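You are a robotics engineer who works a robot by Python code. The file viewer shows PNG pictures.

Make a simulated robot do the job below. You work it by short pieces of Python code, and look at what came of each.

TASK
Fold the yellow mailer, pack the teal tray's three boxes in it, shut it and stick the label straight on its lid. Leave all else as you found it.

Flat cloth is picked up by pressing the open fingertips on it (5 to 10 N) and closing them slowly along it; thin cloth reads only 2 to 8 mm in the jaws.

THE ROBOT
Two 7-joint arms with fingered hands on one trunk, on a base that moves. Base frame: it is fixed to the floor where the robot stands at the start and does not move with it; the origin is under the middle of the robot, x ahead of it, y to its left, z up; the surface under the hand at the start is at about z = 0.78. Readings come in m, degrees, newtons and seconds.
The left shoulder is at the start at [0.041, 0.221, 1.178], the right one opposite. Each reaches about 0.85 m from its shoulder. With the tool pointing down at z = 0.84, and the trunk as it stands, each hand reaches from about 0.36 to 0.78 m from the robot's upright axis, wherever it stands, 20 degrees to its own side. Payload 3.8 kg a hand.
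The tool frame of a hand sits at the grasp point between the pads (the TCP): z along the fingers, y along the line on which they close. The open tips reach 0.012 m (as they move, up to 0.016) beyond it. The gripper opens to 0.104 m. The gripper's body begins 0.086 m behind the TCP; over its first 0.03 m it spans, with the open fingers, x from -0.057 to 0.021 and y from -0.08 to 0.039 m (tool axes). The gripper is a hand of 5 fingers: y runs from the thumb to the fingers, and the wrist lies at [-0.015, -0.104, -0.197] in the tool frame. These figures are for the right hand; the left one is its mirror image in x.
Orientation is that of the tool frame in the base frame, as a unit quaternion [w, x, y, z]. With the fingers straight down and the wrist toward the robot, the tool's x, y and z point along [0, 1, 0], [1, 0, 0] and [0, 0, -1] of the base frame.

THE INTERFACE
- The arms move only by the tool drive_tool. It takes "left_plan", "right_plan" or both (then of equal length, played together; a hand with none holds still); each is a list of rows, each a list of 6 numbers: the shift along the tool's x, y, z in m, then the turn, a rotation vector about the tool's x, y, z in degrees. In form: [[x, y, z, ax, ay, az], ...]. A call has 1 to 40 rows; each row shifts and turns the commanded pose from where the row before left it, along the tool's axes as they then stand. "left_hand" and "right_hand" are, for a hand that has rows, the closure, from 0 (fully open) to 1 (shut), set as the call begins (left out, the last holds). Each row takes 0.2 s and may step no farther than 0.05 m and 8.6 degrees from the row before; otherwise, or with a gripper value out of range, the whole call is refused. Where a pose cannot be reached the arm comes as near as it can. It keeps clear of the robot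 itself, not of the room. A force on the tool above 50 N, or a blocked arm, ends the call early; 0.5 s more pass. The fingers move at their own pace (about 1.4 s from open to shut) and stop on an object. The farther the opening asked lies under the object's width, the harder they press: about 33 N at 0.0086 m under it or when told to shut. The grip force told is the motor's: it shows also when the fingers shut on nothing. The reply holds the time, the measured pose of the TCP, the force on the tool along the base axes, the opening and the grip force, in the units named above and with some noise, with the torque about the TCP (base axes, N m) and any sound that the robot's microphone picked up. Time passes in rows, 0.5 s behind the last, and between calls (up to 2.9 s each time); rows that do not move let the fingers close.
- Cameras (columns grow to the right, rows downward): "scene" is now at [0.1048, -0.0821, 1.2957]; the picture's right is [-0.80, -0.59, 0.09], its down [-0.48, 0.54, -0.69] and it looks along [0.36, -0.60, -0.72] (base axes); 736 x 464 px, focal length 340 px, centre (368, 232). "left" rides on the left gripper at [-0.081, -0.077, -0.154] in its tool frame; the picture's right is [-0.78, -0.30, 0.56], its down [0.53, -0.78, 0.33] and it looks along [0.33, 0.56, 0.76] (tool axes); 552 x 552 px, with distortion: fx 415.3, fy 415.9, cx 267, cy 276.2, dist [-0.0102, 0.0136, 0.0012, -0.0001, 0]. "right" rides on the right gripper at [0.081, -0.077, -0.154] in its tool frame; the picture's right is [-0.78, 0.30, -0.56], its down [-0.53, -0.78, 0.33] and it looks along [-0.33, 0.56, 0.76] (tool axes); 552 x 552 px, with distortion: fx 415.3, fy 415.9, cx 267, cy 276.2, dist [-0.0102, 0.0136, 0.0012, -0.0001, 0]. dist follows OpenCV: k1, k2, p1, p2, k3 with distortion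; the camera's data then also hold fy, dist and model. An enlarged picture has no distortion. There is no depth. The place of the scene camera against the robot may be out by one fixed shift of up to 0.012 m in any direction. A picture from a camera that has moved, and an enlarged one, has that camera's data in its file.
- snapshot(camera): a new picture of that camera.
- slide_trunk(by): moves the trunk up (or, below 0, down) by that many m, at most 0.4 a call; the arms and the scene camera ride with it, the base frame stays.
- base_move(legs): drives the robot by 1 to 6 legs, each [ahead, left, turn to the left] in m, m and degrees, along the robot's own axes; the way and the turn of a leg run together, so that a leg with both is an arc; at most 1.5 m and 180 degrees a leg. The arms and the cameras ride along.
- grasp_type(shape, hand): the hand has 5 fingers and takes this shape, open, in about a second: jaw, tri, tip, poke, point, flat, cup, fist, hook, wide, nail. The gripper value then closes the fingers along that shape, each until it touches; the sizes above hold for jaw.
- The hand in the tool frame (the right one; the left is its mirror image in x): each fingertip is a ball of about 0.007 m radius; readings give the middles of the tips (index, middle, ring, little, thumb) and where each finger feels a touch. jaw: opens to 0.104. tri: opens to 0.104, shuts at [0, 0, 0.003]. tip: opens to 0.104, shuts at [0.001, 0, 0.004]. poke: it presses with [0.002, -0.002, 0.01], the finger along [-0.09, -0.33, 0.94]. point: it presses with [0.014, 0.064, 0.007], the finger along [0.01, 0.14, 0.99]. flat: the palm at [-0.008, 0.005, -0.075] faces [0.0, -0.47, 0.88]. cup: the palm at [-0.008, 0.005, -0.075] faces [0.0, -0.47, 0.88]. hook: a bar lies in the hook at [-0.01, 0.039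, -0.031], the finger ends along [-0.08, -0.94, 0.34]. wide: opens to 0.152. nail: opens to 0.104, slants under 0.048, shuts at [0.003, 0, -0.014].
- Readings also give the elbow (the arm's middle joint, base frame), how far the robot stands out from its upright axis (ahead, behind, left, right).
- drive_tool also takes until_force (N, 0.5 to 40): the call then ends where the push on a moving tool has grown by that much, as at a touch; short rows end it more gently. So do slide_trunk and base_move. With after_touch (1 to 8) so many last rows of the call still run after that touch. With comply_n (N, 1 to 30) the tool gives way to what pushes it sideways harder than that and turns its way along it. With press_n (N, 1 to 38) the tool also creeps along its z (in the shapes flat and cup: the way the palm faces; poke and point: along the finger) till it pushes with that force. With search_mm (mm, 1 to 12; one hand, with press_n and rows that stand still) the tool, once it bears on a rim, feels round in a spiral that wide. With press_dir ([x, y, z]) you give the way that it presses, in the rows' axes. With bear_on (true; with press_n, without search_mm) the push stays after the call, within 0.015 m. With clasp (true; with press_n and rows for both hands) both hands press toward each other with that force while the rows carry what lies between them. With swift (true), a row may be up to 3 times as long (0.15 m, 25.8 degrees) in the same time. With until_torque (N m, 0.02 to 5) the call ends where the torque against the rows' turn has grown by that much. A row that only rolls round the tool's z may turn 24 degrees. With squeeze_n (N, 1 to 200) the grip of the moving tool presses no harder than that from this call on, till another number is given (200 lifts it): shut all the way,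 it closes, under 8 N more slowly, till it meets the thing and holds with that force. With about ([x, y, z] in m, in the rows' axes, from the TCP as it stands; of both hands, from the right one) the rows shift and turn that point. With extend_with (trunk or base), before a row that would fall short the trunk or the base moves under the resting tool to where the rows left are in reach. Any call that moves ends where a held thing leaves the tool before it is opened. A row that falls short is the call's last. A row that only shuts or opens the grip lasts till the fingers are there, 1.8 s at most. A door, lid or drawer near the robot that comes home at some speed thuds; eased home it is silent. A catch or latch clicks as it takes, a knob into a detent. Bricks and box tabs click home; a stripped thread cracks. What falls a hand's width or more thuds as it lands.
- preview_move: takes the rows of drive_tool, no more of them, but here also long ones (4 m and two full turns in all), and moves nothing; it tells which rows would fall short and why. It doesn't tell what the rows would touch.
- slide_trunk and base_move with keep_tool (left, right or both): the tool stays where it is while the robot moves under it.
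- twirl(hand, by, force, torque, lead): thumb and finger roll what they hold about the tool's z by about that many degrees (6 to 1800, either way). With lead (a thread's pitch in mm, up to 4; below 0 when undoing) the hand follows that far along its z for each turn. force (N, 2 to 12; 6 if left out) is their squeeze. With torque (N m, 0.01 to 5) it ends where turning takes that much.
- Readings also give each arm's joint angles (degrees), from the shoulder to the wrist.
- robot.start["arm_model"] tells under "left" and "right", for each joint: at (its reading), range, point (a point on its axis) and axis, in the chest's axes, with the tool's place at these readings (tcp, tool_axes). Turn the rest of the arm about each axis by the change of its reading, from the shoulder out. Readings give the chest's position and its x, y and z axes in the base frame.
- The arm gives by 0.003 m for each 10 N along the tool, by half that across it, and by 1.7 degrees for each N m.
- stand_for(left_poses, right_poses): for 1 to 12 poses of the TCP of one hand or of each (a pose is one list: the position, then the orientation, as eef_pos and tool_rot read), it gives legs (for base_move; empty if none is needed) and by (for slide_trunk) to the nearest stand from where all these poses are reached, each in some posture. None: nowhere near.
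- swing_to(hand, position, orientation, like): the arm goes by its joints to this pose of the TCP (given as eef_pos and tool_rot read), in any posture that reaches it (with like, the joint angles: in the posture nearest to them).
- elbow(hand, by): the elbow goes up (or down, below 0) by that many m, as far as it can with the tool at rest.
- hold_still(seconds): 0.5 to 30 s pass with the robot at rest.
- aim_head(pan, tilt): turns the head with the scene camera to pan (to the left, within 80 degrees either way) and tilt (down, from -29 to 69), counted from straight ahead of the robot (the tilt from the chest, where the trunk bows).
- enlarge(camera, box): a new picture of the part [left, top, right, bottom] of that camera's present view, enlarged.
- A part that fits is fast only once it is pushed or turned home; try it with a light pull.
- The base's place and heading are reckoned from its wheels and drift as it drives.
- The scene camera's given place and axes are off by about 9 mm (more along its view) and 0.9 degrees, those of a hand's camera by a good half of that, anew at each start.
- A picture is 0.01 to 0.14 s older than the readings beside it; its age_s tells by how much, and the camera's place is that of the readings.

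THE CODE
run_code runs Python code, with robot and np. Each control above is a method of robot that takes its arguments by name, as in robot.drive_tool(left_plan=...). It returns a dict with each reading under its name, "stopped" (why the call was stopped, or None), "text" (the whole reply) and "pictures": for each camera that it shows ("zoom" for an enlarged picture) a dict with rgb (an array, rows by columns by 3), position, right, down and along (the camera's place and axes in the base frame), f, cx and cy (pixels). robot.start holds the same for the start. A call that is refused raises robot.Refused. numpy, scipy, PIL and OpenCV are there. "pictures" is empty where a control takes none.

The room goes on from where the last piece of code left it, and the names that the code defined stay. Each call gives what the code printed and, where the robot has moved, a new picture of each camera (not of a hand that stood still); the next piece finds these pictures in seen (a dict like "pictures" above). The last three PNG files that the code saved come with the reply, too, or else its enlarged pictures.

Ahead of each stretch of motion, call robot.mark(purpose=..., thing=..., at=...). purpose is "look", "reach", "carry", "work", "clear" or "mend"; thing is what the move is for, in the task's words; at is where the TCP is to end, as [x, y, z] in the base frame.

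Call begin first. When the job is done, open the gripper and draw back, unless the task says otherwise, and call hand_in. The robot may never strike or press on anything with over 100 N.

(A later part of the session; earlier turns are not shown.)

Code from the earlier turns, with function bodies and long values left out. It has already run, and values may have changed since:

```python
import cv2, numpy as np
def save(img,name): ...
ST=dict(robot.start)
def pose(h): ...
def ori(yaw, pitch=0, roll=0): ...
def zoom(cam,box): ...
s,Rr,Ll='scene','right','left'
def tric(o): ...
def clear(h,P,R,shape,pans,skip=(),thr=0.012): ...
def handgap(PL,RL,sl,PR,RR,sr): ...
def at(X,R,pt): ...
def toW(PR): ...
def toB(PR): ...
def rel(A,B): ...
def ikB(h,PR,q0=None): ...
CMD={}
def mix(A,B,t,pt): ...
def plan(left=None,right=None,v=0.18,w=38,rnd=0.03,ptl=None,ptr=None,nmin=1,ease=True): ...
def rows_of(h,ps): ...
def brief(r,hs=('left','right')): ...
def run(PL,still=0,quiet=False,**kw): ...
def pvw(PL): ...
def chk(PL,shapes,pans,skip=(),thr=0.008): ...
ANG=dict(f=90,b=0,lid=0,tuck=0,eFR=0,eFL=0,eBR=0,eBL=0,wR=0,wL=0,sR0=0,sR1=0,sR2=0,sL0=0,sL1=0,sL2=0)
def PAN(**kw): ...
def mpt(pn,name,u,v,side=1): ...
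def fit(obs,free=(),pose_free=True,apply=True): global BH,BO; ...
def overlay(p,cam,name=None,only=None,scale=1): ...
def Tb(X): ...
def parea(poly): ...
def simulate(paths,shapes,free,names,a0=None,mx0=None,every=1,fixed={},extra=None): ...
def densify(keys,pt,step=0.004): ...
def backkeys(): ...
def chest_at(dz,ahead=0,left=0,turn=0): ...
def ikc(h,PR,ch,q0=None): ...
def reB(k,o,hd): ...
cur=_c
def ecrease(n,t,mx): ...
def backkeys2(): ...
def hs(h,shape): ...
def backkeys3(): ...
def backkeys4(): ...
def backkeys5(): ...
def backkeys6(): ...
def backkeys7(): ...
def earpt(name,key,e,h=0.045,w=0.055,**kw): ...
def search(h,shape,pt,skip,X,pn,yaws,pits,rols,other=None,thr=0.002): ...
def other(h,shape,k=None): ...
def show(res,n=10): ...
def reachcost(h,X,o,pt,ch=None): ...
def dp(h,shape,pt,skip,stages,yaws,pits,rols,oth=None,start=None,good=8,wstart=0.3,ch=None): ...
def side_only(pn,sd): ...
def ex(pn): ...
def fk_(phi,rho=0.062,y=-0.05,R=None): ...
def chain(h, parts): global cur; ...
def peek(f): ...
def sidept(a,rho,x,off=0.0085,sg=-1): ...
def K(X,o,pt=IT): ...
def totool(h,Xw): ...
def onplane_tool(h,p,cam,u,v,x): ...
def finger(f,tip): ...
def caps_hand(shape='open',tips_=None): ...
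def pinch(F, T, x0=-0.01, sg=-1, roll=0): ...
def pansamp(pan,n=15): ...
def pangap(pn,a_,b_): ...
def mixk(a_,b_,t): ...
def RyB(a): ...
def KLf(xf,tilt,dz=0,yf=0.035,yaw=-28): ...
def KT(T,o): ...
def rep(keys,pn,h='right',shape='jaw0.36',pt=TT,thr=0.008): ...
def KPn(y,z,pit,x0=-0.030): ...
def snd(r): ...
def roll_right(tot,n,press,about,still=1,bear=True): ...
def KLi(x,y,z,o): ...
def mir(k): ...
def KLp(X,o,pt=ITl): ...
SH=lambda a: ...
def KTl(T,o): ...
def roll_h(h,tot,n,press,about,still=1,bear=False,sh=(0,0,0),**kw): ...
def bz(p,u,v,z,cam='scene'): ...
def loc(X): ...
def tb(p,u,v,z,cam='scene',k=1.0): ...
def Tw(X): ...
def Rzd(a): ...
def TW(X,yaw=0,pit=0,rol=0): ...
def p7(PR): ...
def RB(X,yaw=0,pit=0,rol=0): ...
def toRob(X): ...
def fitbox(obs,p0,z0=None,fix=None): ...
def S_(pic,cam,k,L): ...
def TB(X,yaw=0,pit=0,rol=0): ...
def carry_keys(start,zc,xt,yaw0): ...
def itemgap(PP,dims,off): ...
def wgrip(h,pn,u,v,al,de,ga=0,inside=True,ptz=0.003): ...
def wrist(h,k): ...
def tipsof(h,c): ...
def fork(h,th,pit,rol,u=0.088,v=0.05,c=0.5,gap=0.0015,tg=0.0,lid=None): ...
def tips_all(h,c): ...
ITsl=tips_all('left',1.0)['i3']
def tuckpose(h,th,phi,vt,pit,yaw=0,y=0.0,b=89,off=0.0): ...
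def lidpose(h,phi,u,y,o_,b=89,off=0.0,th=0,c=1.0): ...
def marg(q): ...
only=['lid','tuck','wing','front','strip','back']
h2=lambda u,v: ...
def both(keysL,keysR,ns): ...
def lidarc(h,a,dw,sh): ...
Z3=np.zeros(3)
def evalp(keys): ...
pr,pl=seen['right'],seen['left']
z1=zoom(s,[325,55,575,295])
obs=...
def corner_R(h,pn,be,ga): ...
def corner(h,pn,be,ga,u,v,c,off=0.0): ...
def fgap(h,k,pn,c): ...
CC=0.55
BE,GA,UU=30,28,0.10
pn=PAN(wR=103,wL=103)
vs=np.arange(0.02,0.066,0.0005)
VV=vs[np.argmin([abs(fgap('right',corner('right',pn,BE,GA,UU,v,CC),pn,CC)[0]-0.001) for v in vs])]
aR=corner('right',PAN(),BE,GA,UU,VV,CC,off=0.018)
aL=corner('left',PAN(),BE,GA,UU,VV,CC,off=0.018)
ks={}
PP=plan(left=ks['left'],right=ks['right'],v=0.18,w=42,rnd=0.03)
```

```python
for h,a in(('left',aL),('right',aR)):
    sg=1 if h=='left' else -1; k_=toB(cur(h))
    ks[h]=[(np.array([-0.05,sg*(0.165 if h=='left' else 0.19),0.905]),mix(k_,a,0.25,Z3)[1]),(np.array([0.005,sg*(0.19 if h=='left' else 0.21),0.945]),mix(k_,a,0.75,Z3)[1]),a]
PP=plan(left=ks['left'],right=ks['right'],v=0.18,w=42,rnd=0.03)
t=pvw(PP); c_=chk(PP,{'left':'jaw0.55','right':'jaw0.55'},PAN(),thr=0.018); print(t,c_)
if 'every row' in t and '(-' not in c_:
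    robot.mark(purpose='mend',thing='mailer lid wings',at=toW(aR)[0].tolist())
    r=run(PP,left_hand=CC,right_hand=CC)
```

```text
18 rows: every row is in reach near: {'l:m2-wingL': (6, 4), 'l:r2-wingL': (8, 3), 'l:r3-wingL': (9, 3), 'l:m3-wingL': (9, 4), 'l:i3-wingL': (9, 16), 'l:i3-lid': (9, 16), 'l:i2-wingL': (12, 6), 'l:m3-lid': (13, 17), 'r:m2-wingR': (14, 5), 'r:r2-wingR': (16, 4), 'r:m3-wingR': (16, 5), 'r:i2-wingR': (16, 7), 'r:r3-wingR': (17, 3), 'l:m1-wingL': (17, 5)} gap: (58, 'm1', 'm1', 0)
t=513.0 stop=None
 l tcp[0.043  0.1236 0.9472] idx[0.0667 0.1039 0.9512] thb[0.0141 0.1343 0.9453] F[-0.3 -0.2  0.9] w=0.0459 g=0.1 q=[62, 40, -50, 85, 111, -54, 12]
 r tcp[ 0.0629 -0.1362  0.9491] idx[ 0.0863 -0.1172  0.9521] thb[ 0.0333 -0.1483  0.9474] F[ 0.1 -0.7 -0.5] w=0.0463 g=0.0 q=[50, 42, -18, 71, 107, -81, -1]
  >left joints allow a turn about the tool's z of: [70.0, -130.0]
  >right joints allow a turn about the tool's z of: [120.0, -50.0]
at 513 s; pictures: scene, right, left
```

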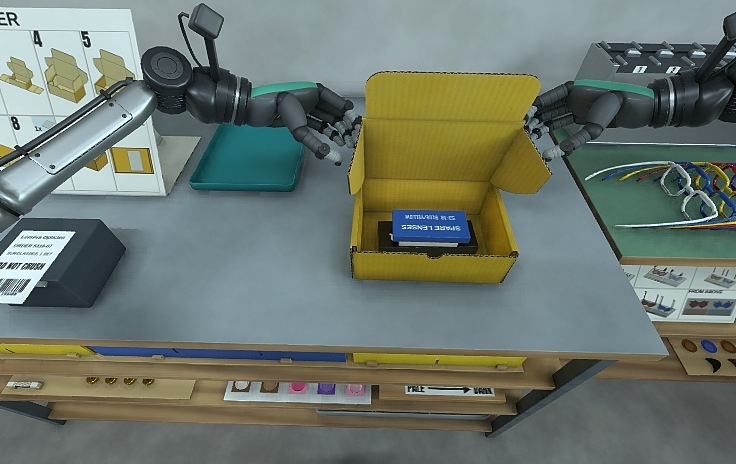

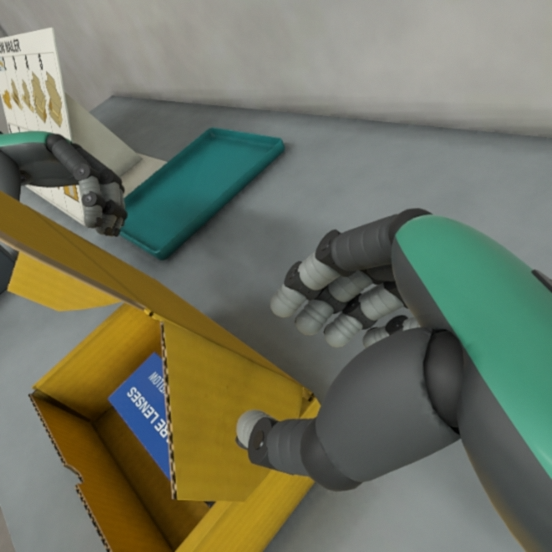

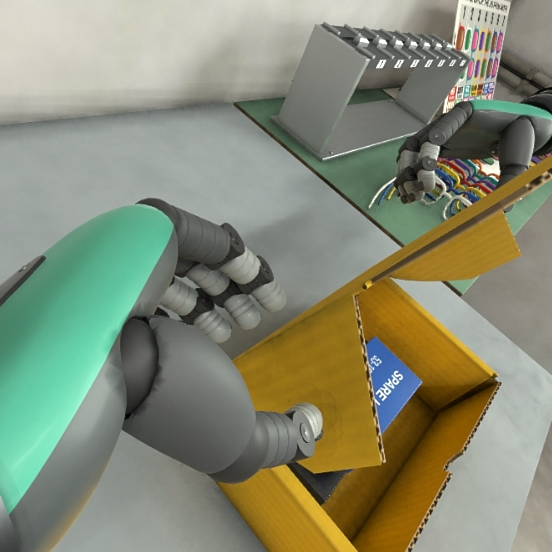

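```python
pr,pl=seen['right'],seen['left']; z1=zoom(s,[325,55,575,295])
overlay(pr,Rr,'r.png',only,scale=2); overlay(pl,Ll,'l.png',only,scale=2); overlay(z1,s,'s.png',only)
```

```text
at 513 s; pictures: r.png, l.png, s.png
```

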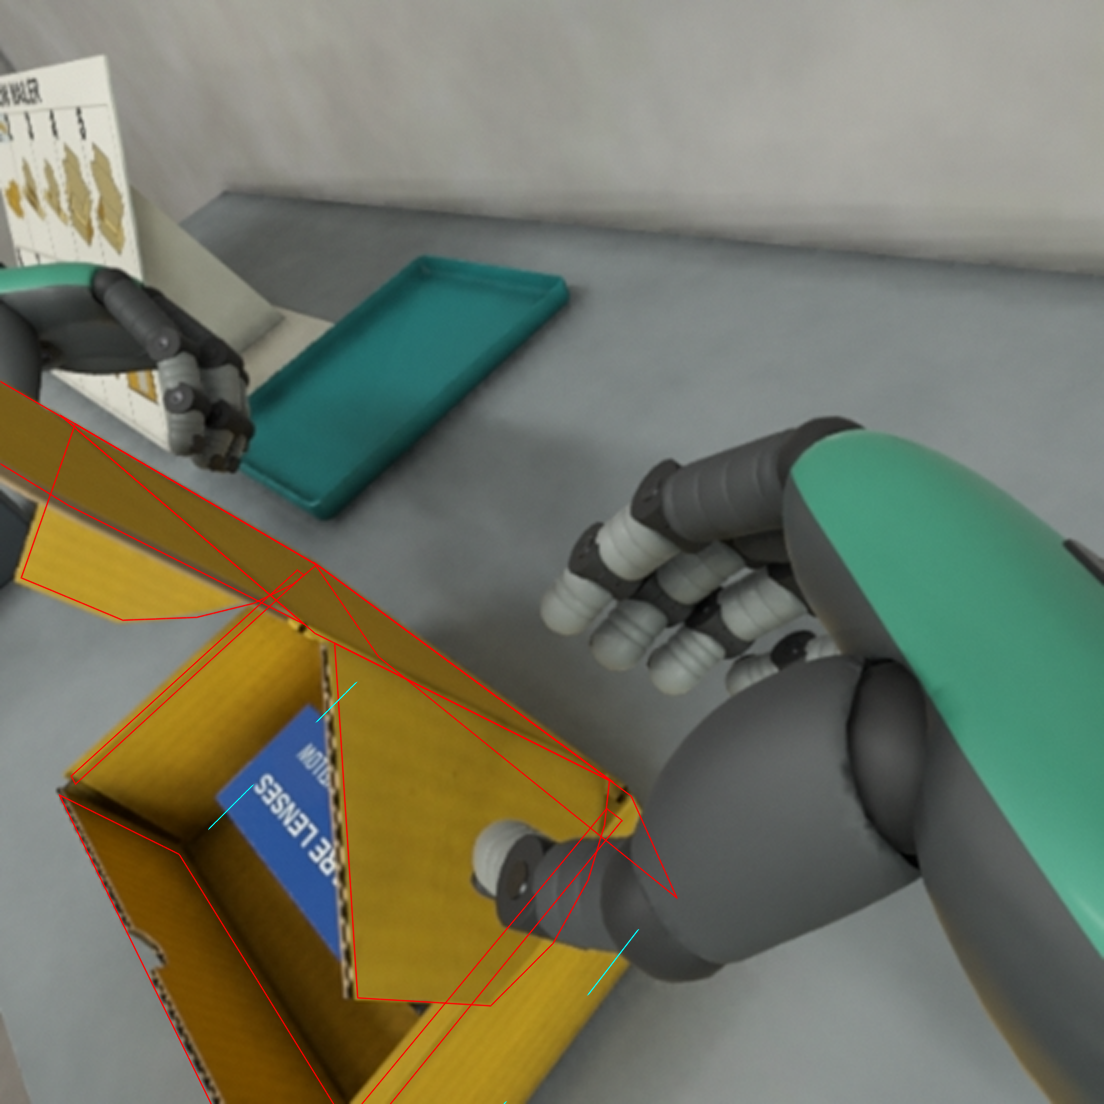

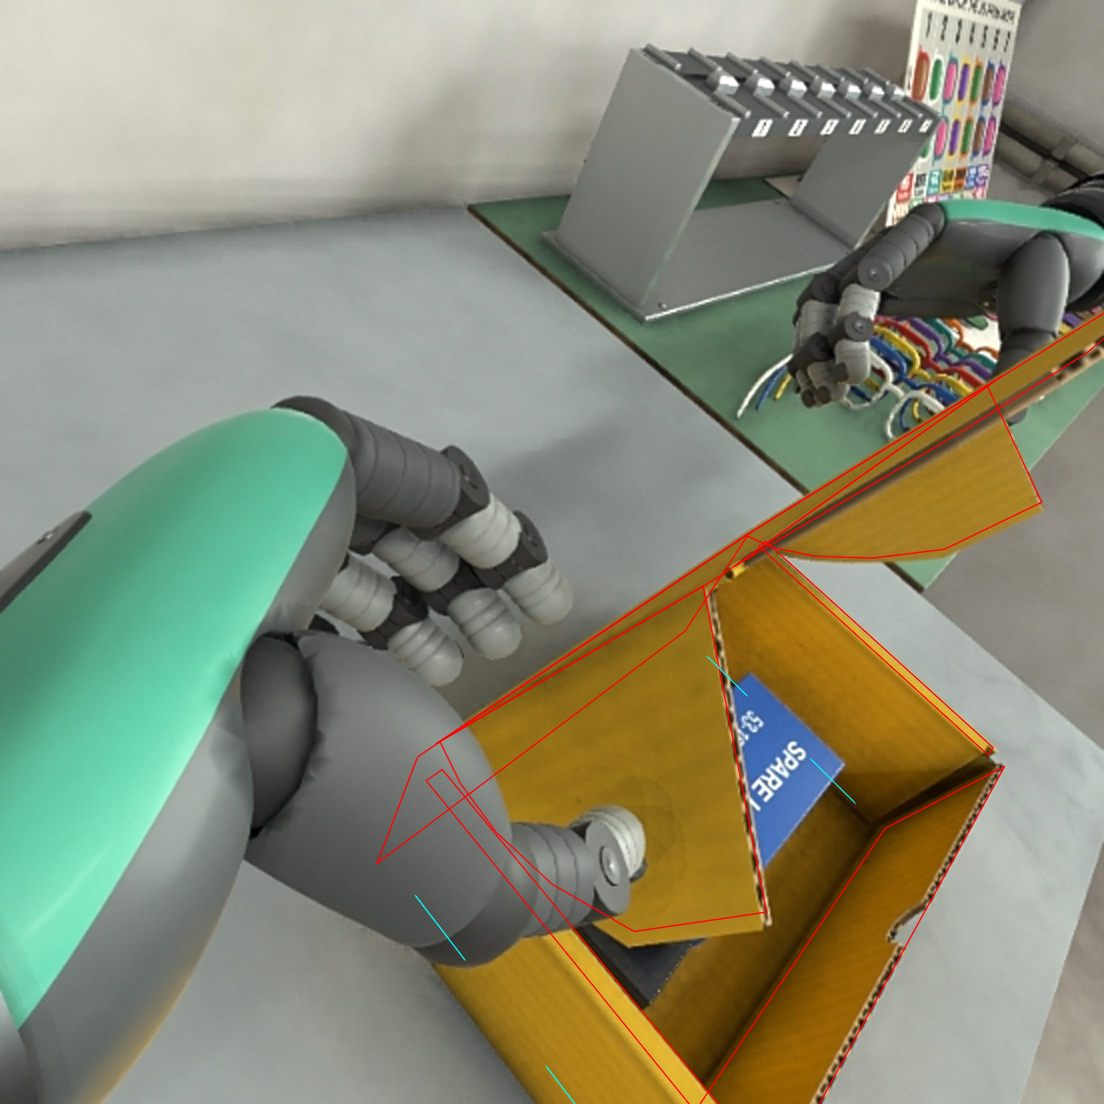

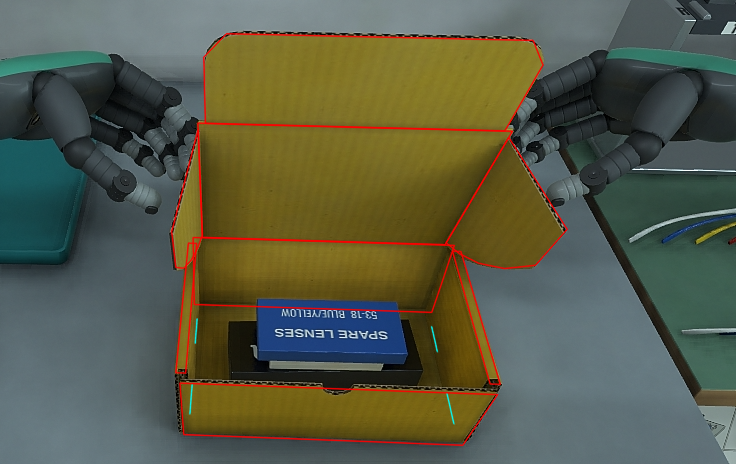

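```python
CMD.clear()
L0=ANG['lid']
sch=[(77,54,L0,85.7,0.002,2),(77,66,L0,85.7,0,1),(79,78,L0-0.5,85.7,0,1),(91,91,L0-1,85.7,0,2),(103,103,L0-1,85.7,0,2),(103,103,26,86,0,2),(103,103,34,86.5,0,2),(102,102,42,87,0,2),(100,100,50.5,87.5,0,3)]
KL=[corner('left',PAN(wL=a,wR=b,lid=l,b=bb),BE,GA,UU,VV,CC,off) for a,b,l,bb,off,n in sch]; KR=[corner('right',PAN(wL=a,wR=b,lid=l,b=bb),BE,GA,UU,VV,CC,off) for a,b,l,bb,off,n in sch]
PP=both(KL,KR,[x[-1] for x in sch]); t=pvw(PP); print(t)
pe=PAN(wL=100,wR=100,lid=50.5,b=87.5); print(clear('right',*KR[-1],'jaw0.55',pe,thr=0.02),wrist('right',KR[-1]))
robot.mark(purpose='work',thing='mailer lid',at=toW(KR[-1])[0].tolist())
if 'every row' in t: r=run(PP,until_force=10)
```

```text
17 rows: every row is in reach
{'t3-wingR': 0, 'm3-lid': 1, 'i3-lid': 1, 'r3-lid': 4, 'r3-wingR': 8, 'l3-lid': 13, 'l3-wingR': 13, 't2-wingR': 13, 'i2-lid': 14, 'm2-lid': 15, 'm3-wingR': 15, 'r2-lid': 17, 'r2-wingR': 18} [-0.0663 -0.2964  0.9777]
t=518.7 stop=None
 l tcp[-0.004   0.0947  0.9103] idx[0.0156 0.0757 0.9261] thb[-0.0275  0.1067  0.8918] F[1.4 1.6 1.3] w=0.0469 g=0.1 q=[42, 45, -46, 105, 105, -30, -15]
 r tcp[-0.0042 -0.0932  0.9121] idx[ 0.0149 -0.0735  0.9287] thb[-0.0285 -0.1051  0.895 ] F[-0.7 -0.8  0.3] w=0.0473 g=0.0 q=[16, 42, -1, 102, 109, -59, -27]
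  >left_touch: [[-0.0067, 0.0256, 0.0071], -, -, -, [-0.0027, -0.029, 0.0081]]
  >right_touch: [-, -, -, -, [0.0033, -0.028, 0.0082]]
  >left joints allow a turn about the tool's z of: [160.0, 0.0]
  >right joints allow a turn about the tool's z of: [190.0, -140.0]
at 519 s; pictures: scene, right, left
```

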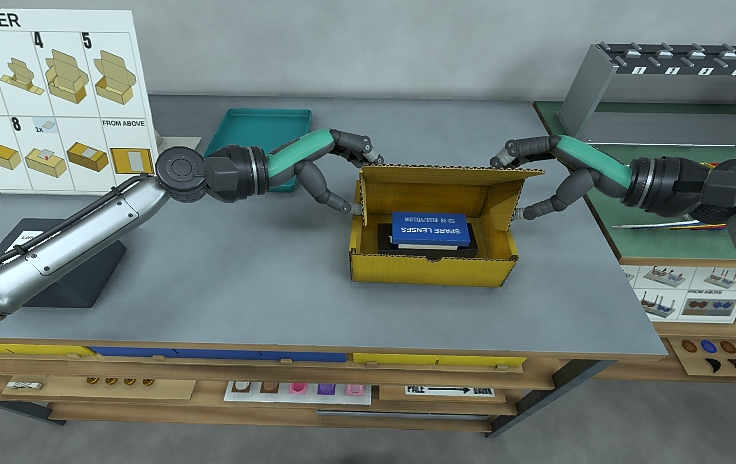

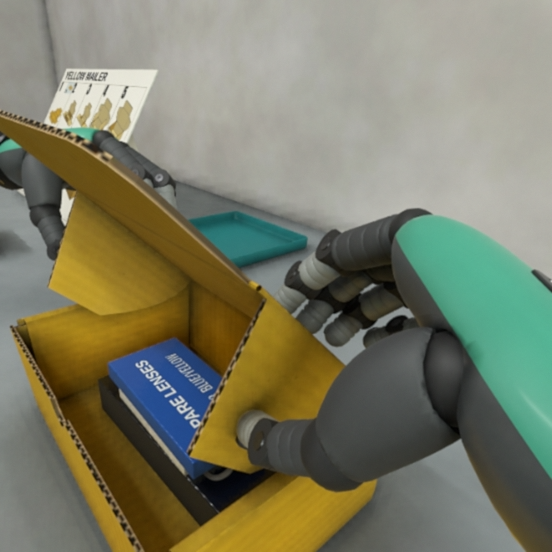

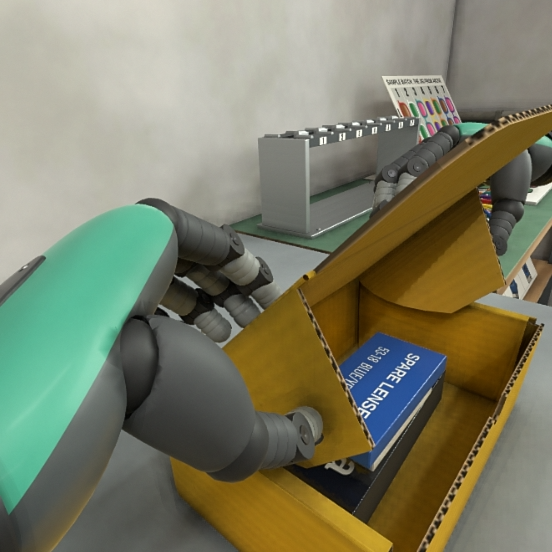

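```python
pr,pl=seen['right'],seen['left']; z1=zoom(s,[335,150,555,295])
ANG.update(wL=100,wR=100,lid=49,b=87,f=87)
save(z1['rgb'],'s.png')
save(cv2.resize(pr['rgb'],None,fx=2,fy=2,interpolation=cv2.INTER_CUBIC),'r.png'); save(cv2.resize(pl['rgb'],None,fx=2,fy=2,interpolation=cv2.INTER_CUBIC),'l.png')
```

```text
at 519 s; pictures: s.png, r.png, l.png
```

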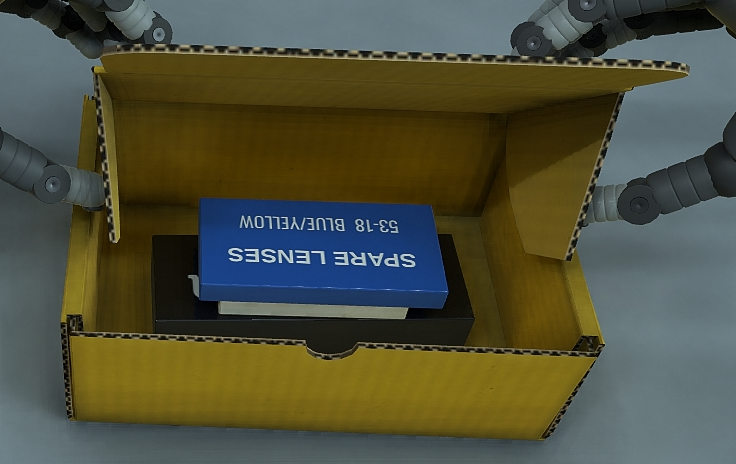

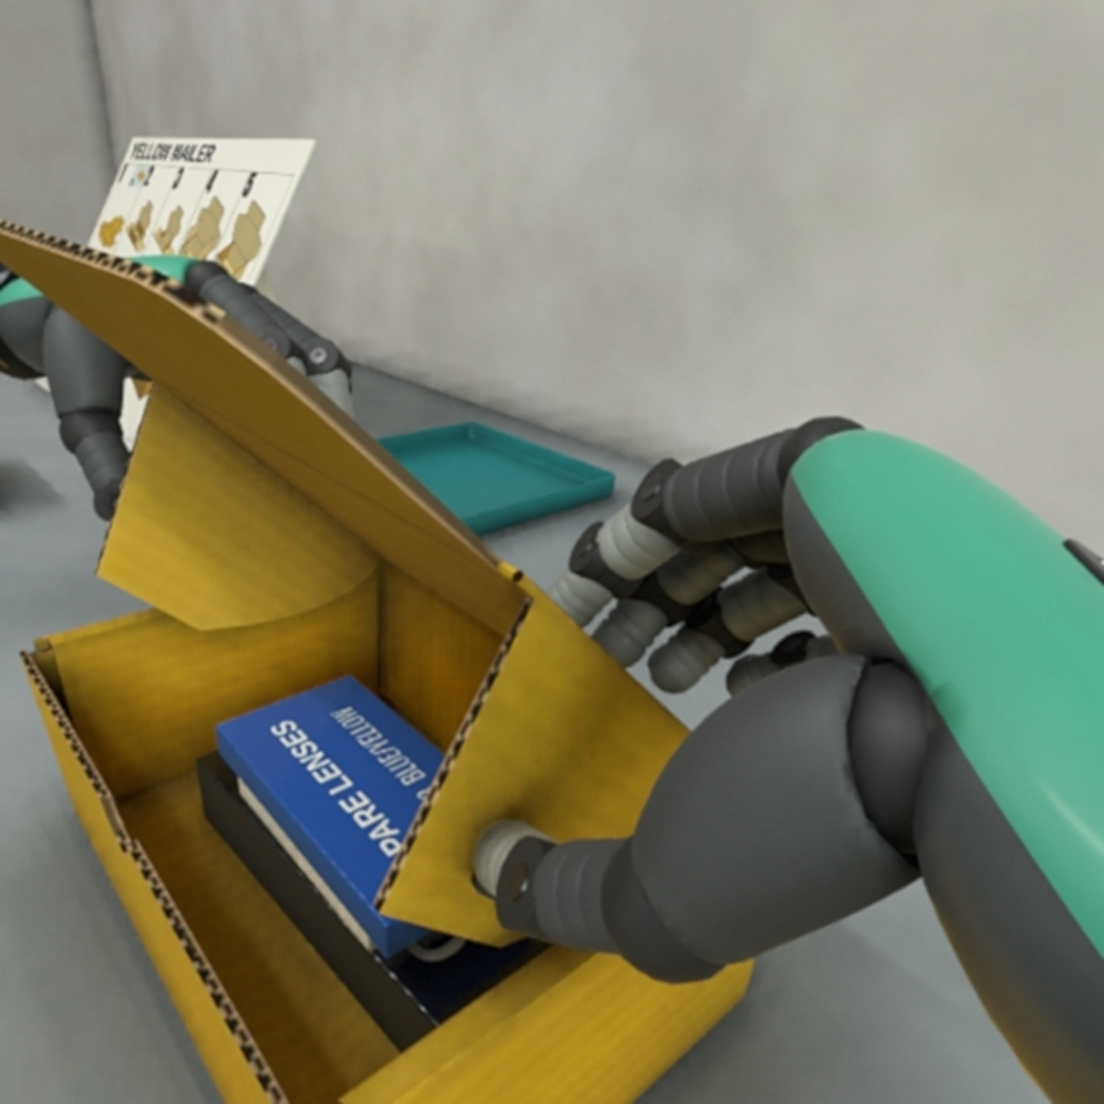

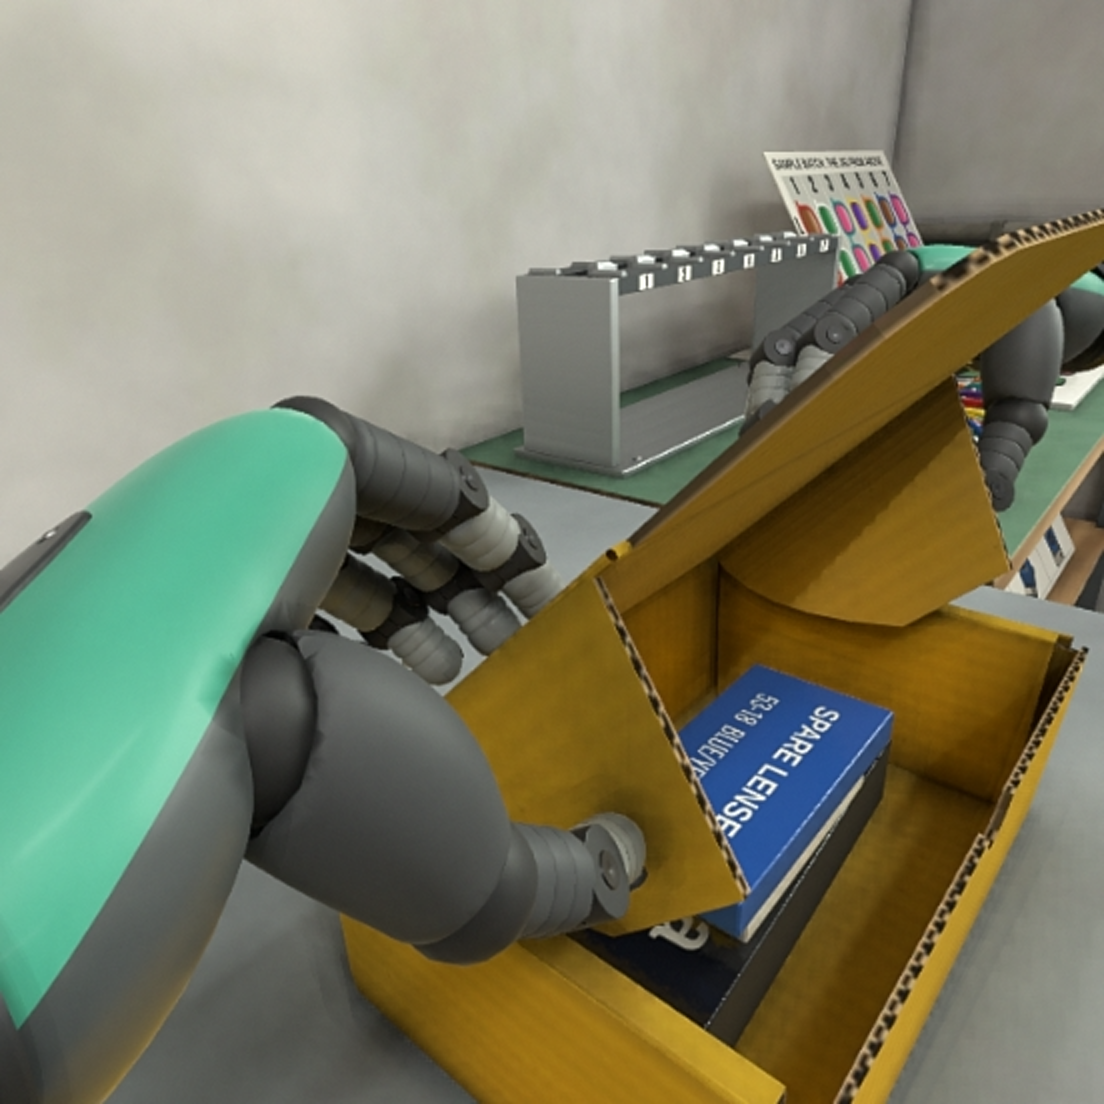

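```python
obs=[(pr,Rr,*h2(98,573),('wingL',.11,.068,1)),(pr,Rr,*h2(200,629),('wingL',.063,.068,1)),(pr,Rr,*h2(379,910),('wingR',.11,.068,0)),(pr,Rr,*h2(500,946),('wingR',.063,.068,-1)),(pr,Rr,*h2(518,576),('lid',-.104,.139,0)),(pr,Rr,*h2(24,654),('front',.1135,.0778,0)),(pr,Rr,*h2(379,565),('lid',.103,.002,1)),
     (pl,Ll,*h2(1010,570),('wingR',.11,.068,1)),(pl,Ll,*h2(903,627),('wingR',.063,.068,1)),(pl,Ll,*h2(745,896),('wingL',.11,.068,0)),(pl,Ll,*h2(611,555),('lid',.104,.139,0)),(pl,Ll,*h2(1085,651),('front',-.1135,.0778,0)),(pl,Ll,*h2(720,560),('lid',-.103,.002,1)),
     (z1,s,333,345,('front',0,.0778,0)),(z1,s,95,70,('lid',.104,.139,0)),(z1,s,632,89,('lid',-.104,.139,0)),(z1,s,568,259,('wingR',.11,.068,0)),(z1,s,114,240,('wingL',.11,.068,0)),(z1,s,395,54,('tuck',0,.072,0)),(z1,s,70,419,('front',.1135,0,-1)),(z1,s,545,438,('front',-.1135,0,-1))]
fit(obs,free=('lid','wR','wL','b','f','tuck'))
print(tric([(pr,Rr,*h2(518,576)),(z1,s,632,89)]),tric([(pl,Ll,*h2(611,555)),(z1,s,95,70)]),mpt(PAN(),'lid',.104,.139,0))
overlay(pr,Rr,'r.png',only,scale=2); overlay(pl,Ll,'l.png',only,scale=2); overlay(z1,s,'s.png',only)
for h in('left','right'): print(toB(pose(h))[0],fgap(h,toB(pose(h)),PAN(),CC))
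```

```text
moved [-0.7  1.3] turn -0.09 {'lid': 43.1, 'wR': 97.1, 'wL': 96.5, 'b': 91.1, 'f': 83.9, 'tuck': -1.6} res mm [0.2 0.7 1.8 1.1 1.9 1.1 3.4 2.6 2.7 2.8 1.9 3.1 3.5 1.5 3.2 0.2 0.6 3.2 1.6 0.1 1.2]
(array([ 0.4148, -0.6516,  0.9592]), [np.float64(0.00041696693805241895), np.float64(0.00041696693805241505)]) (array([ 0.4937, -0.463 ,  0.9579]), [np.float64(0.00042828128709974055), np.float64(0.00042828128709974364)]) [-0.0269  0.104   0.9582]
[-0.0035  0.0934  0.9103] (np.float64(-0.0009827055069065432), np.str_('i3'), np.float64(0.0868946385633647), np.float64(0.07464245997641805))
[-0.0034 -0.0945  0.9121] (np.float64(0.00036281048466520194), np.str_('i3'), np.float64(0.08792470587427098), np.float64(-0.0758207838223716))
at 519 s; pictures: r.png, l.png, s.png
```

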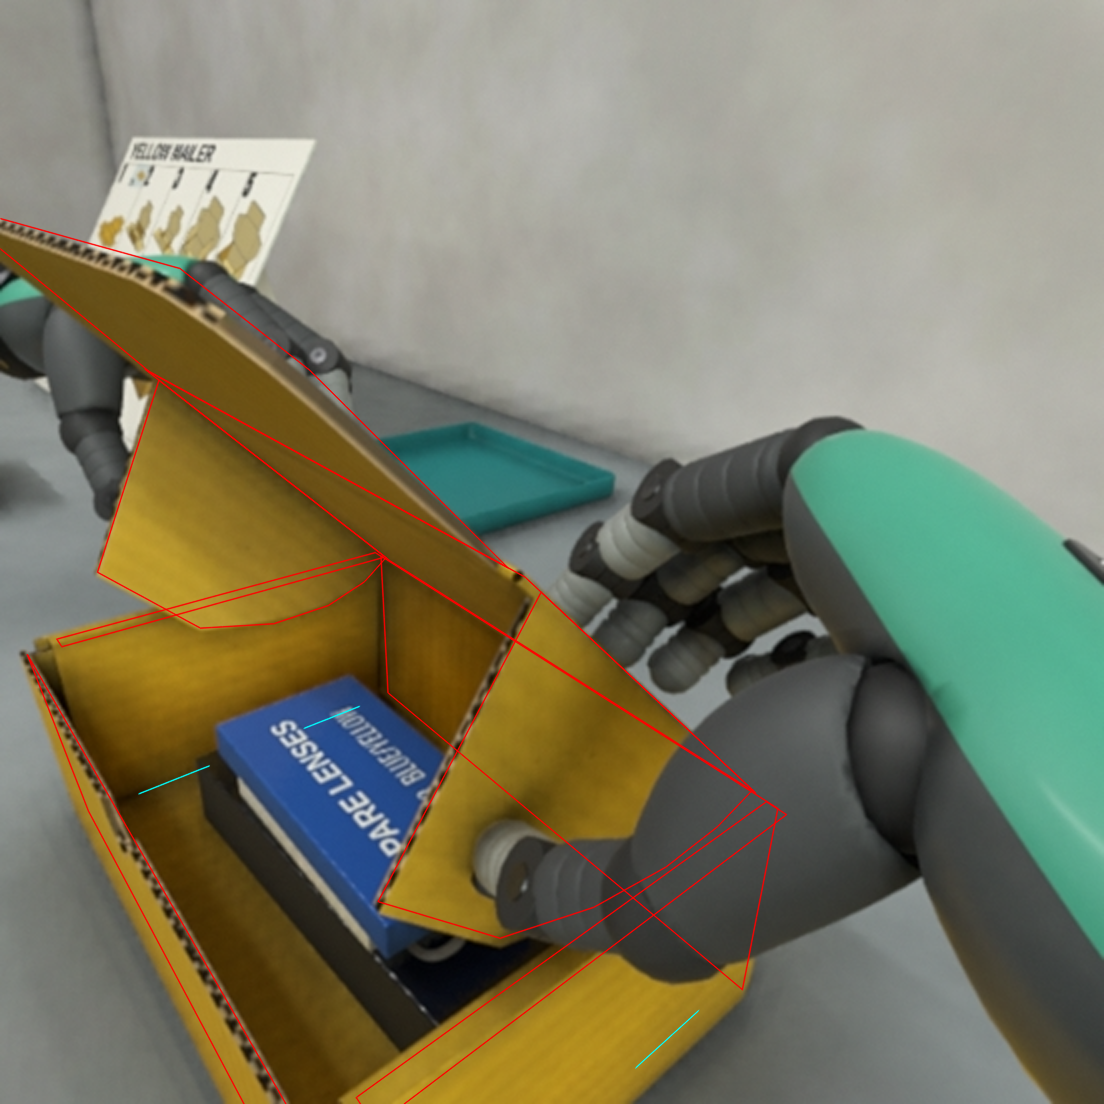

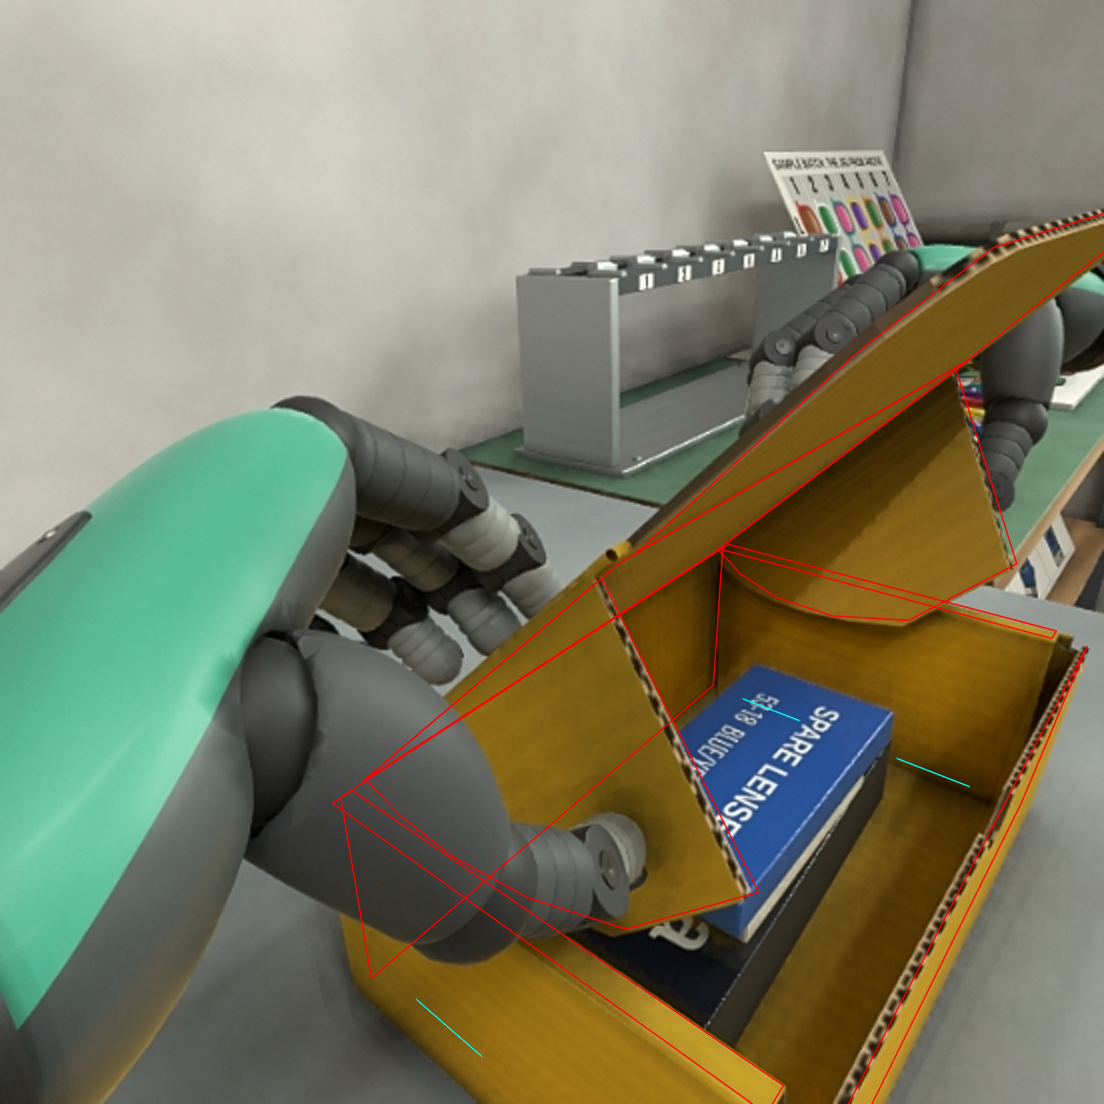

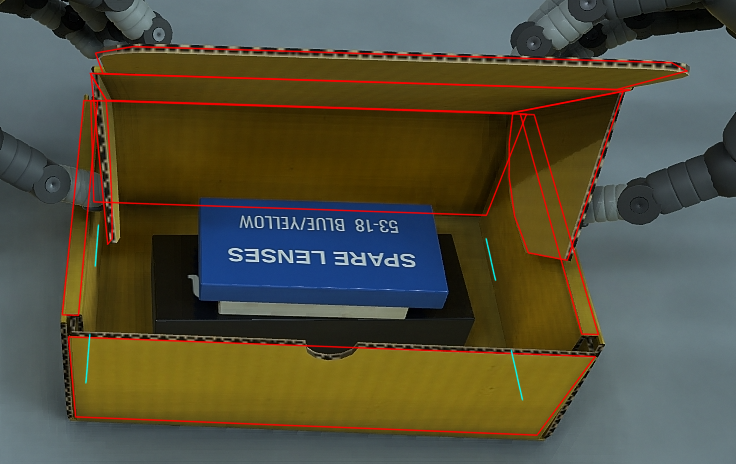

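```python
ITc=tips_all('right',CC)['i3']; print(np.array(ST['right_fingertips'][0]),ITc)
ITc=np.array(ST['right_fingertips'][0])
BB=91.0; ANG.update(wL=90,wR=90,tuck=0)
def lidP(phi,th=0): return PAN(b=BB,lid=180-BB-phi,tuck=th)
def Rpress(phi,R,u=0.086,y=-0.076,off=0.0):
    o,ey,eu,n,_=lidP(phi)['lid']; return at(o+y*ey+u*eu-(0.0087+off)*n,R,ITc)
def tuckL(th,phi,vt,pit,y=-0.055,yaw=0,off=0.0):
    o,e1,e2,n,_=lidP(phi,th)['tuck']; return at(o+y*e1+vt*e2-(0.0087+off)*n,ori(yaw,pit,0),ITsl)
TS=[(0,44,.069,20),(15,43,.069,24),(35,42,.068,30),(55,40,.067,38),(78,38,.063,45),(98,35,.054,52),(107,27,.044,55)]
for name,Rq in [('b65',corner_R('right',lidP(44),65,28)),('o1',ori(90,25,25)),('o2',ori(100,20,20)),('o3',ori(80,25,30))]:
    print(name,np.linalg.norm(rel(toB(pose('right')),Rpress(44,Rq))[3:]).round(0))
    q=ST['right_joint angles']
    for th,phi,vt,pit in [TS[0],TS[3],TS[6],(90,0,0,0)]:
        k=Rpress(phi,Rq); q,e,_=ikB('right',k,q); pn=lidP(phi,th)
        print('  ',phi,q.astype(int).tolist(),e,clear('right',*k,'jaw0.55',pn,thr=0.008),handgap(*tuckL(th,phi,vt,pit),'jaw1.00',*k,'jaw0.55') if phi else '')
for x in TS:
    k=tuckL(*x); print(x,k[0].round(3),ikB('left',k,[40,10,-65,115,-20,-95,60])[:2],clear('left',*k,'jaw1.00',lidP(x[1],x[0]),thr=0.006))
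```

```text
[0.0066 0.0312 0.0038] [0.006  0.0299 0.0036]
b65 36.0
   44 [51, 40, -22, 80, 98, -94, -16] 0.0 {'m3-lid': -1, 'i3-lid': 0, 'r3-lid': 4, 'r3-wingR': 7} (109, 'i3', 'i2')
   40 [50, 40, -22, 81, 98, -94, -16] 0.0 {'m3-lid': -2, 'i3-lid': 0, 'r3-lid': 1, 'r3-wingR': 5} (97, 'i3', 't3')
   27 [46, 42, -21, 85, 98, -92, -17] 0.0 {'m3-lid': -5, 'r3-lid': -5, 'i3-lid': 0, 'r3-wingR': 1, 'l3-lid': 5, 'l3-wingR': 5, 'm2-lid': 7, 'r2-lid': 8} (60, 'i2', 'i3')
   0 [40, 42, -21, 86, 98, -89, -20] 0.0 {'r2-lid': -10, 'm3-lid': -8, 'l3-inR': -8, 'r3-lid': -7, 'l3-stripR': -7, 'l2-stripR': -6, 'l2-inR': -6, 'l3-lid': -5, 'l2-lid': -5, 'l3-wingR': -5, 'l2-wingR': -5, 'l3-earBR': -4, 'm2-lid': -4, 'l2-outR': -2, 'l2-earBR': -1, 'l3-outR': -1, 'i3-lid': 0, 'r3-wingR': 1, 'r2-wingR': 1, 'r3-inR': 5, 'r2-stripR': 6, 'r2-inR': 6, 't3-outR': 7, 'r3-stripR': 7, 't3-stripR': 7} 
o1 54.0
   44 [65, 27, -26, 48, 104, -112, -67] 0.0 {'i3-lid': 0, 'm3-lid': 6} (100, 'i3', 'i1')
   40 [64, 28, -26, 50, 104, -112, -66] 0.0 {'i3-lid': 0, 'm3-lid': 5} (103, 'i3', 'i3')
   27 [59, 29, -25, 54, 105, -110, -66] 0.0 {'i3-lid': 0, 'm3-lid': 1, 'r3-lid': 6} (61, 'i2', 'i3')
   0 [55, 30, -25, 56, 104, -108, -69] 0.0 {'m3-lid': -7, 'r3-lid': -7, 'l3-lid': -3, 'i3-lid': -1, 'r2-lid': 3, 'm2-lid': 5} 
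o2 64.0
   44 [74, 28, -44, 43, 110, -112, -75] 0.0 {'i3-lid': 0, 'm3-lid': 7} (96, 'i3', 'i1')
   40 [73, 29, -43, 46, 111, -111, -75] 0.0 {'i3-lid': 0, 'm3-lid': 6} (101, 'm2', 'i2')
   27 [69, 32, -43, 51, 112, -109, -74] 0.0 {'i3-lid': 0, 'm3-lid': 2} (61, 'i2', 'i3')
   0 [64, 33, -44, 54, 111, -107, -77] 0.0 {'r3-lid': -8, 'm3-lid': -6, 'i3-lid': 0, 'l3-lid': 1, 'r2-lid': 5, 'm2-lid': 6} 
o3 46.0
   44 [58, 29, -20, 55, 105, -108, -57] 0.0 {'i3-lid': 0, 'm3-lid': 5} (103, 'i3', 'i1')
   40 [57, 29, -20, 57, 105, -107, -57] 0.0 {'i3-lid': 0, 'm3-lid': 3} (103, 'i3', 'i3')
   27 [53, 30, -19, 61, 105, -106, -57] 0.0 {'m3-lid': -1, 'i3-lid': 0, 'r3-lid': 3} (60, 'i2', 'i3')
   0 [48, 31, -19, 62, 104, -105, -61] 0.0 {'m3-lid': -8, 'r3-lid': -8, 'l3-lid': -8, 'i3-lid': -1, 'r2-lid': 0, 'm2-lid': 4, 'l2-lid': 5} 
(0, 44, 0.069, 20) [-0.081 -0.049  1.011] (array([  46.,  -17.,  -58.,  112.,  -27., -112.,   44.]), np.float64(0.0)) {'t3-tuck': -3, 'm3-tuck': 0, 'i3-tuck': 0, 'r3-tuck': 3}
(15, 43, 0.069, 24) [-0.096 -0.049  0.994] (array([  47.,  -12.,  -65.,  116.,  -28., -112.,   50.]), np.float64(0.0)) {'t3-tuck': -1, 'm3-tuck': 0, 'i3-tuck': 0, 'r3-tuck': 3}
(35, 42, 0.068, 30) [-0.108 -0.049  0.968] (array([  47.,   -6.,  -73.,  118.,  -31., -110.,   58.]), np.float64(0.0)) {'m3-tuck': 0, 'i3-tuck': 0, 't3-tuck': 0, 'r3-tuck': 4}
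(55, 40, 0.067, 38) [-0.111 -0.049  0.938] (array([  44.,   -1.,  -81.,  117.,  -41., -104.,   64.]), np.float64(0.0)) {'m3-tuck': 0, 'i3-tuck': 0, 't3-tuck': 1, 'r3-tuck': 4}
(78, 38, 0.063, 45) [-0.101 -0.049  0.908] (array([ 42.,   2., -85., 112., -49., -98.,  71.]), np.float64(0.0)) {'m3-tuck': 0, 'i3-tuck': 0, 't3-tuck': 2, 'r3-tuck': 4}
(98, 35, 0.054, 52) [-0.083 -0.049  0.891] (array([ 43.,   4., -88., 107., -55., -94.,  79.]), np.float64(0.0)) {'m3-tuck': 0, 'i3-tuck': 0, 'r3-tuck': 4, 't3-tuck': 4, 'm2-tuck': 5}
(107, 27, 0.044, 55) [-0.077 -0.049  0.876] (array([ 43.,   4., -90., 103., -58., -93.,  83.]), np.float64(0.0)) {'m3-tuck': 0, 'i3-tuck': 0, 'm2-tuck': 1, 't3-front': 2, 'r3-tuck': 3}
at 519 s; pictures: none, as the robot has not moved
```

```python
CMD.clear()
def Rp(phi,be=65,u=0.087,y=-0.075,off=0.0005): return Rpress(phi,corner_R('right',lidP(phi),be,28),u,y,off)
PLk=toB(pose('left')); nl=lidP(45)['lid'][3]
for yT,yaw in ((-0.04,0),(-0.04,-10),(-0.03,0)):
    hT=tuckL(0,45,0.0675,20,y=yT,yaw=yaw,off=0.014)
    l1=(PLk[0]+[0,0.014,0]-0.003*nl,PLk[1])
    pl_=[toW(mix(PLk,l1,t,Z3)) for t in (0.4,1.0)]
    c0=cur
    cur=lambda h: pl_[-1] if h=='left' else c0(h)
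    try: pl_=pl_+plan(left=[(np.array([0.0,0.125,0.965]),mix(PLk,hT,0.25,Z3)[1]),(np.array([-0.045,0.05,1.025]),mix(PLk,hT,0.8,Z3)[1]),hT],v=0.16,w=40,rnd=0.03)['left']
    finally: cur=c0
    n=len(pl_); pr_=[toW(Rp(ph,be)) for ph,be in [(45.6,37),(45.4,44),(45.2,51),(45,58),(45,63),(45,65)]]; pr_+= [pr_[-1]]*(n-len(pr_))
    PP={'left':pl_,'right':pr_}
    ks=[toW(tuckL(*x,y=yT,yaw=yaw)) for x in TS]; kr_=[toW(Rp(x[1])) for x in TS]
    print(yT,yaw,pvw({'left':pl_+ks,'right':pr_+kr_}))
    print(chk({h:v[1:] for h,v in PP.items()},{'left':'jaw0.55','right':'jaw0.55'},lidP(45),thr=0.008))
```

```text
-0.04 0 20 rows: every row is in reach
near: {'l:t3-tuck': (-8, 5), 'l:t2-tuck': (-2, 6), 'r:m3-lid': (0, 0), 'r:i3-lid': (0, 0), 'l:i3-lid': (3, 0), 'l:m3-lid': (4, 0), 'r:r3-lid': (4, 0), 'r:t3-wingR': (5, 0), 'l:m3-wingL': (6, 0), 'l:t3-wingL': (7, 0), 'r:r3-wingR': (7, 0)} gap: (97, 'i3', 'i1', 11)
-0.04 -10 20 rows: every row is in reach
near: {'l:t3-tuck': (-7, 5), 'l:t2-tuck': (-1, 6), 'r:m3-lid': (0, 0), 'r:i3-lid': (0, 0), 'l:i3-lid': (3, 0), 'l:m3-lid': (4, 0), 'r:r3-lid': (4, 0), 'r:t3-wingR': (5, 0), 'l:m3-wingL': (6, 0), 'l:t3-wingL': (7, 0), 'r:r3-wingR': (7, 0)} gap: (96, 'i3', 'i1', 11)
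-0.03 0 20 rows: every row is in reach
near: {'l:t3-tuck': (-7, 5), 'l:t2-tuck': (-3, 6), 'r:m3-lid': (0, 0), 'r:i3-lid': (0, 0), 'l:i3-lid': (3, 0), 'l:m3-lid': (4, 0), 'r:r3-lid': (4, 0), 'r:t3-wingR': (5, 0), 'l:m3-wingL': (6, 0), 'l:t3-wingL': (7, 0), 'r:r3-wingR': (7, 0)} gap: (101, 'i3', 'i1', 11)
at 519 s; pictures: scene
```

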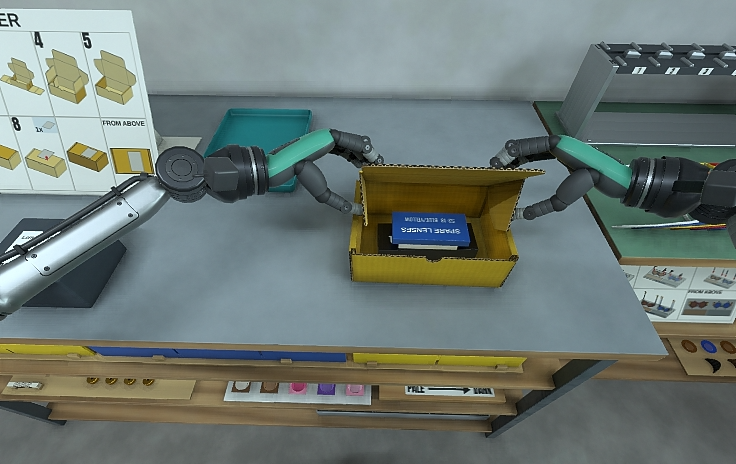

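```python
yT=-0.04; hT=tuckL(0,45,0.0675,20,y=yT,off=0.014)
pl_=[toW(mix(PLk,l1,t,Z3)) for t in (0.4,1.0)]
cur=lambda h: pl_[-1] if h=='left' else c0(h)
try: pl_=pl_+plan(left=[(np.array([0.012,0.13,0.985]),mix(PLk,hT,0.25,Z3)[1]),(np.array([-0.045,0.06,1.05]),mix(PLk,hT,0.8,Z3)[1]),hT],v=0.16,w=40,rnd=0.03)['left']
finally: cur=c0
n=len(pl_); pr_=[toW(Rp(ph,be)) for ph,be in [(45.6,37),(45.4,44),(45.2,51),(45,58),(45,63),(45,65)]]; pr_+= [pr_[-1]]*(n-len(pr_))
PP={'left':pl_,'right':pr_}; t=pvw(PP); c_=chk({'left':pl_[1:]},{'left':'jaw0.55','right':'jaw0.55'},lidP(45),thr=0.01); print(t,c_)
robot.mark(purpose='reach',thing='mailer tuck flap',at=toW(tuckL(0,45,0.0675,20,y=yT))[0].tolist())
if 'every row' in t and '(-' not in c_:
    r=run({h:v[:6] for h,v in PP.items()})
    if not r['stopped']: r=run({'left':pl_[6:]},left_hand=1.0,squeeze_n=200); brief(r,['right'])
```

```text
14 rows: every row is in reach near: {'l:i3-lid': (3, 0), 'l:m3-lid': (4, 0), 'l:t3-tuck': (5, 10), 'l:m3-wingL': (6, 0), 'l:t3-wingL': (7, 0), 'l:r3-lid': (8, 0), 'l:r3-wingL': (8, 0), 'l:i3-wingL': (10, 0)} gap: (94, 'i3', 'i1', 12)
Traceback (most recent call last):
  File "code263", line 10, in <module>
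    r=run({h:v[:6] for h,v in PP.items()})
  File "code24", line 53, in run
    r=upd(robot.drive_tool(**a,**kw))
          ~~~~~~~~~~~~~~~~^^^^^^^^^^
Refused: row 1 steps farther than a row can; nothing moved
at 519 s; pictures: scene
```

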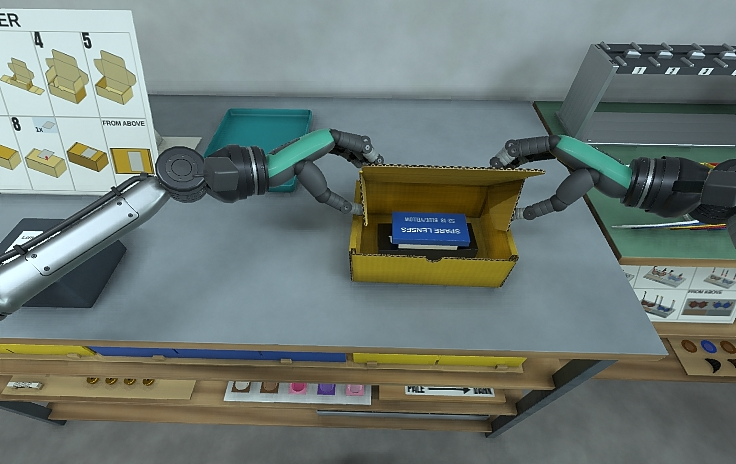

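```python
PRk=toB(pose('right'))
pr_=[toW(mix(PRk,Rp(45.4,44),0.45,ITc))]+[toW(Rp(ph,be)) for ph,be in [(45.4,43.5),(45.2,51),(45,58),(45,63),(45,65)]]
print([round(float(np.linalg.norm(x[3:])),1) for x in rows_of('right',pr_)],[round(float(np.linalg.norm(x[3:])),1) for x in rows_of('left',pl_)])
r=run({'left':pl_[:6],'right':pr_})
if not r['stopped']: r=run({'left':pl_[6:]},left_hand=1.0,squeeze_n=200); brief(r,['right'])
```

```text
[7.2, 8.3, 7.4, 6.9, 5.0, 2.0] [0.0, 0.0, 2.3, 4.7, 6.4, 7.3, 7.3, 7.3, 7.3, 7.2, 4.7, 3.6, 2.9, 1.4]
t=520.7 stop=None
 l tcp[0.0018 0.1217 0.9929] idx[0.0239 0.1056 1.0037] thb[-0.0248  0.1299  0.9787] F[-0.4 -0.1  0.4] w=0.0473 g=0.1 q=[59, 55, -51, 123, 59, -40, 44]
 r tcp[ 0.0021 -0.1018  0.9267] idx[ 0.0142 -0.0735  0.9276] thb[-0.0177 -0.1264  0.9242] F[ 1.5 -1.1  1.1] w=0.0475 g=0.1 q=[53, 42, -27, 80, 101, -92, -16]
  >right_touch: [[0.0098, 0.0315, 0.0114], -, -, -, -]
  >left joints allow a turn about the tool's z of: [10.0, -140.0]
  >right joints allow a turn about the tool's z of: [170.0, -50.0]
t=522.8 stop=None
 l tcp[-0.0655 -0.0315  1.0234] idx[-0.0562 -0.0374  1.0218] thb[-0.0739 -0.0321  1.018 ] F[ 0.6 -0.6  0.5] w=0.0049 g=0.1 q=[92, 4, -78, 113, 28, -111, 88]
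  >left_touch: [-, -, -, -, [-0.0024, -0.0178, 0.005]]
  >left joints allow a turn about the tool's z of: [250.0, -80.0]
t=522.8 stop=None
 r tcp[ 0.0022 -0.1018  0.9268] idx[ 0.0153 -0.0719  0.9277] thb[-0.0176 -0.1263  0.9242] F[ 0.5  0.5 -0.1] w=0.0470 g=0.0 q=[53, 42, -27, 80, 101, -92, -16]
  >left_touch: [-, -, -, -, [-0.0024, -0.0178, 0.005]]
  >left joints allow a turn about the tool's z of: [250.0, -80.0]
at 523 s; pictures: scene, right, left
```

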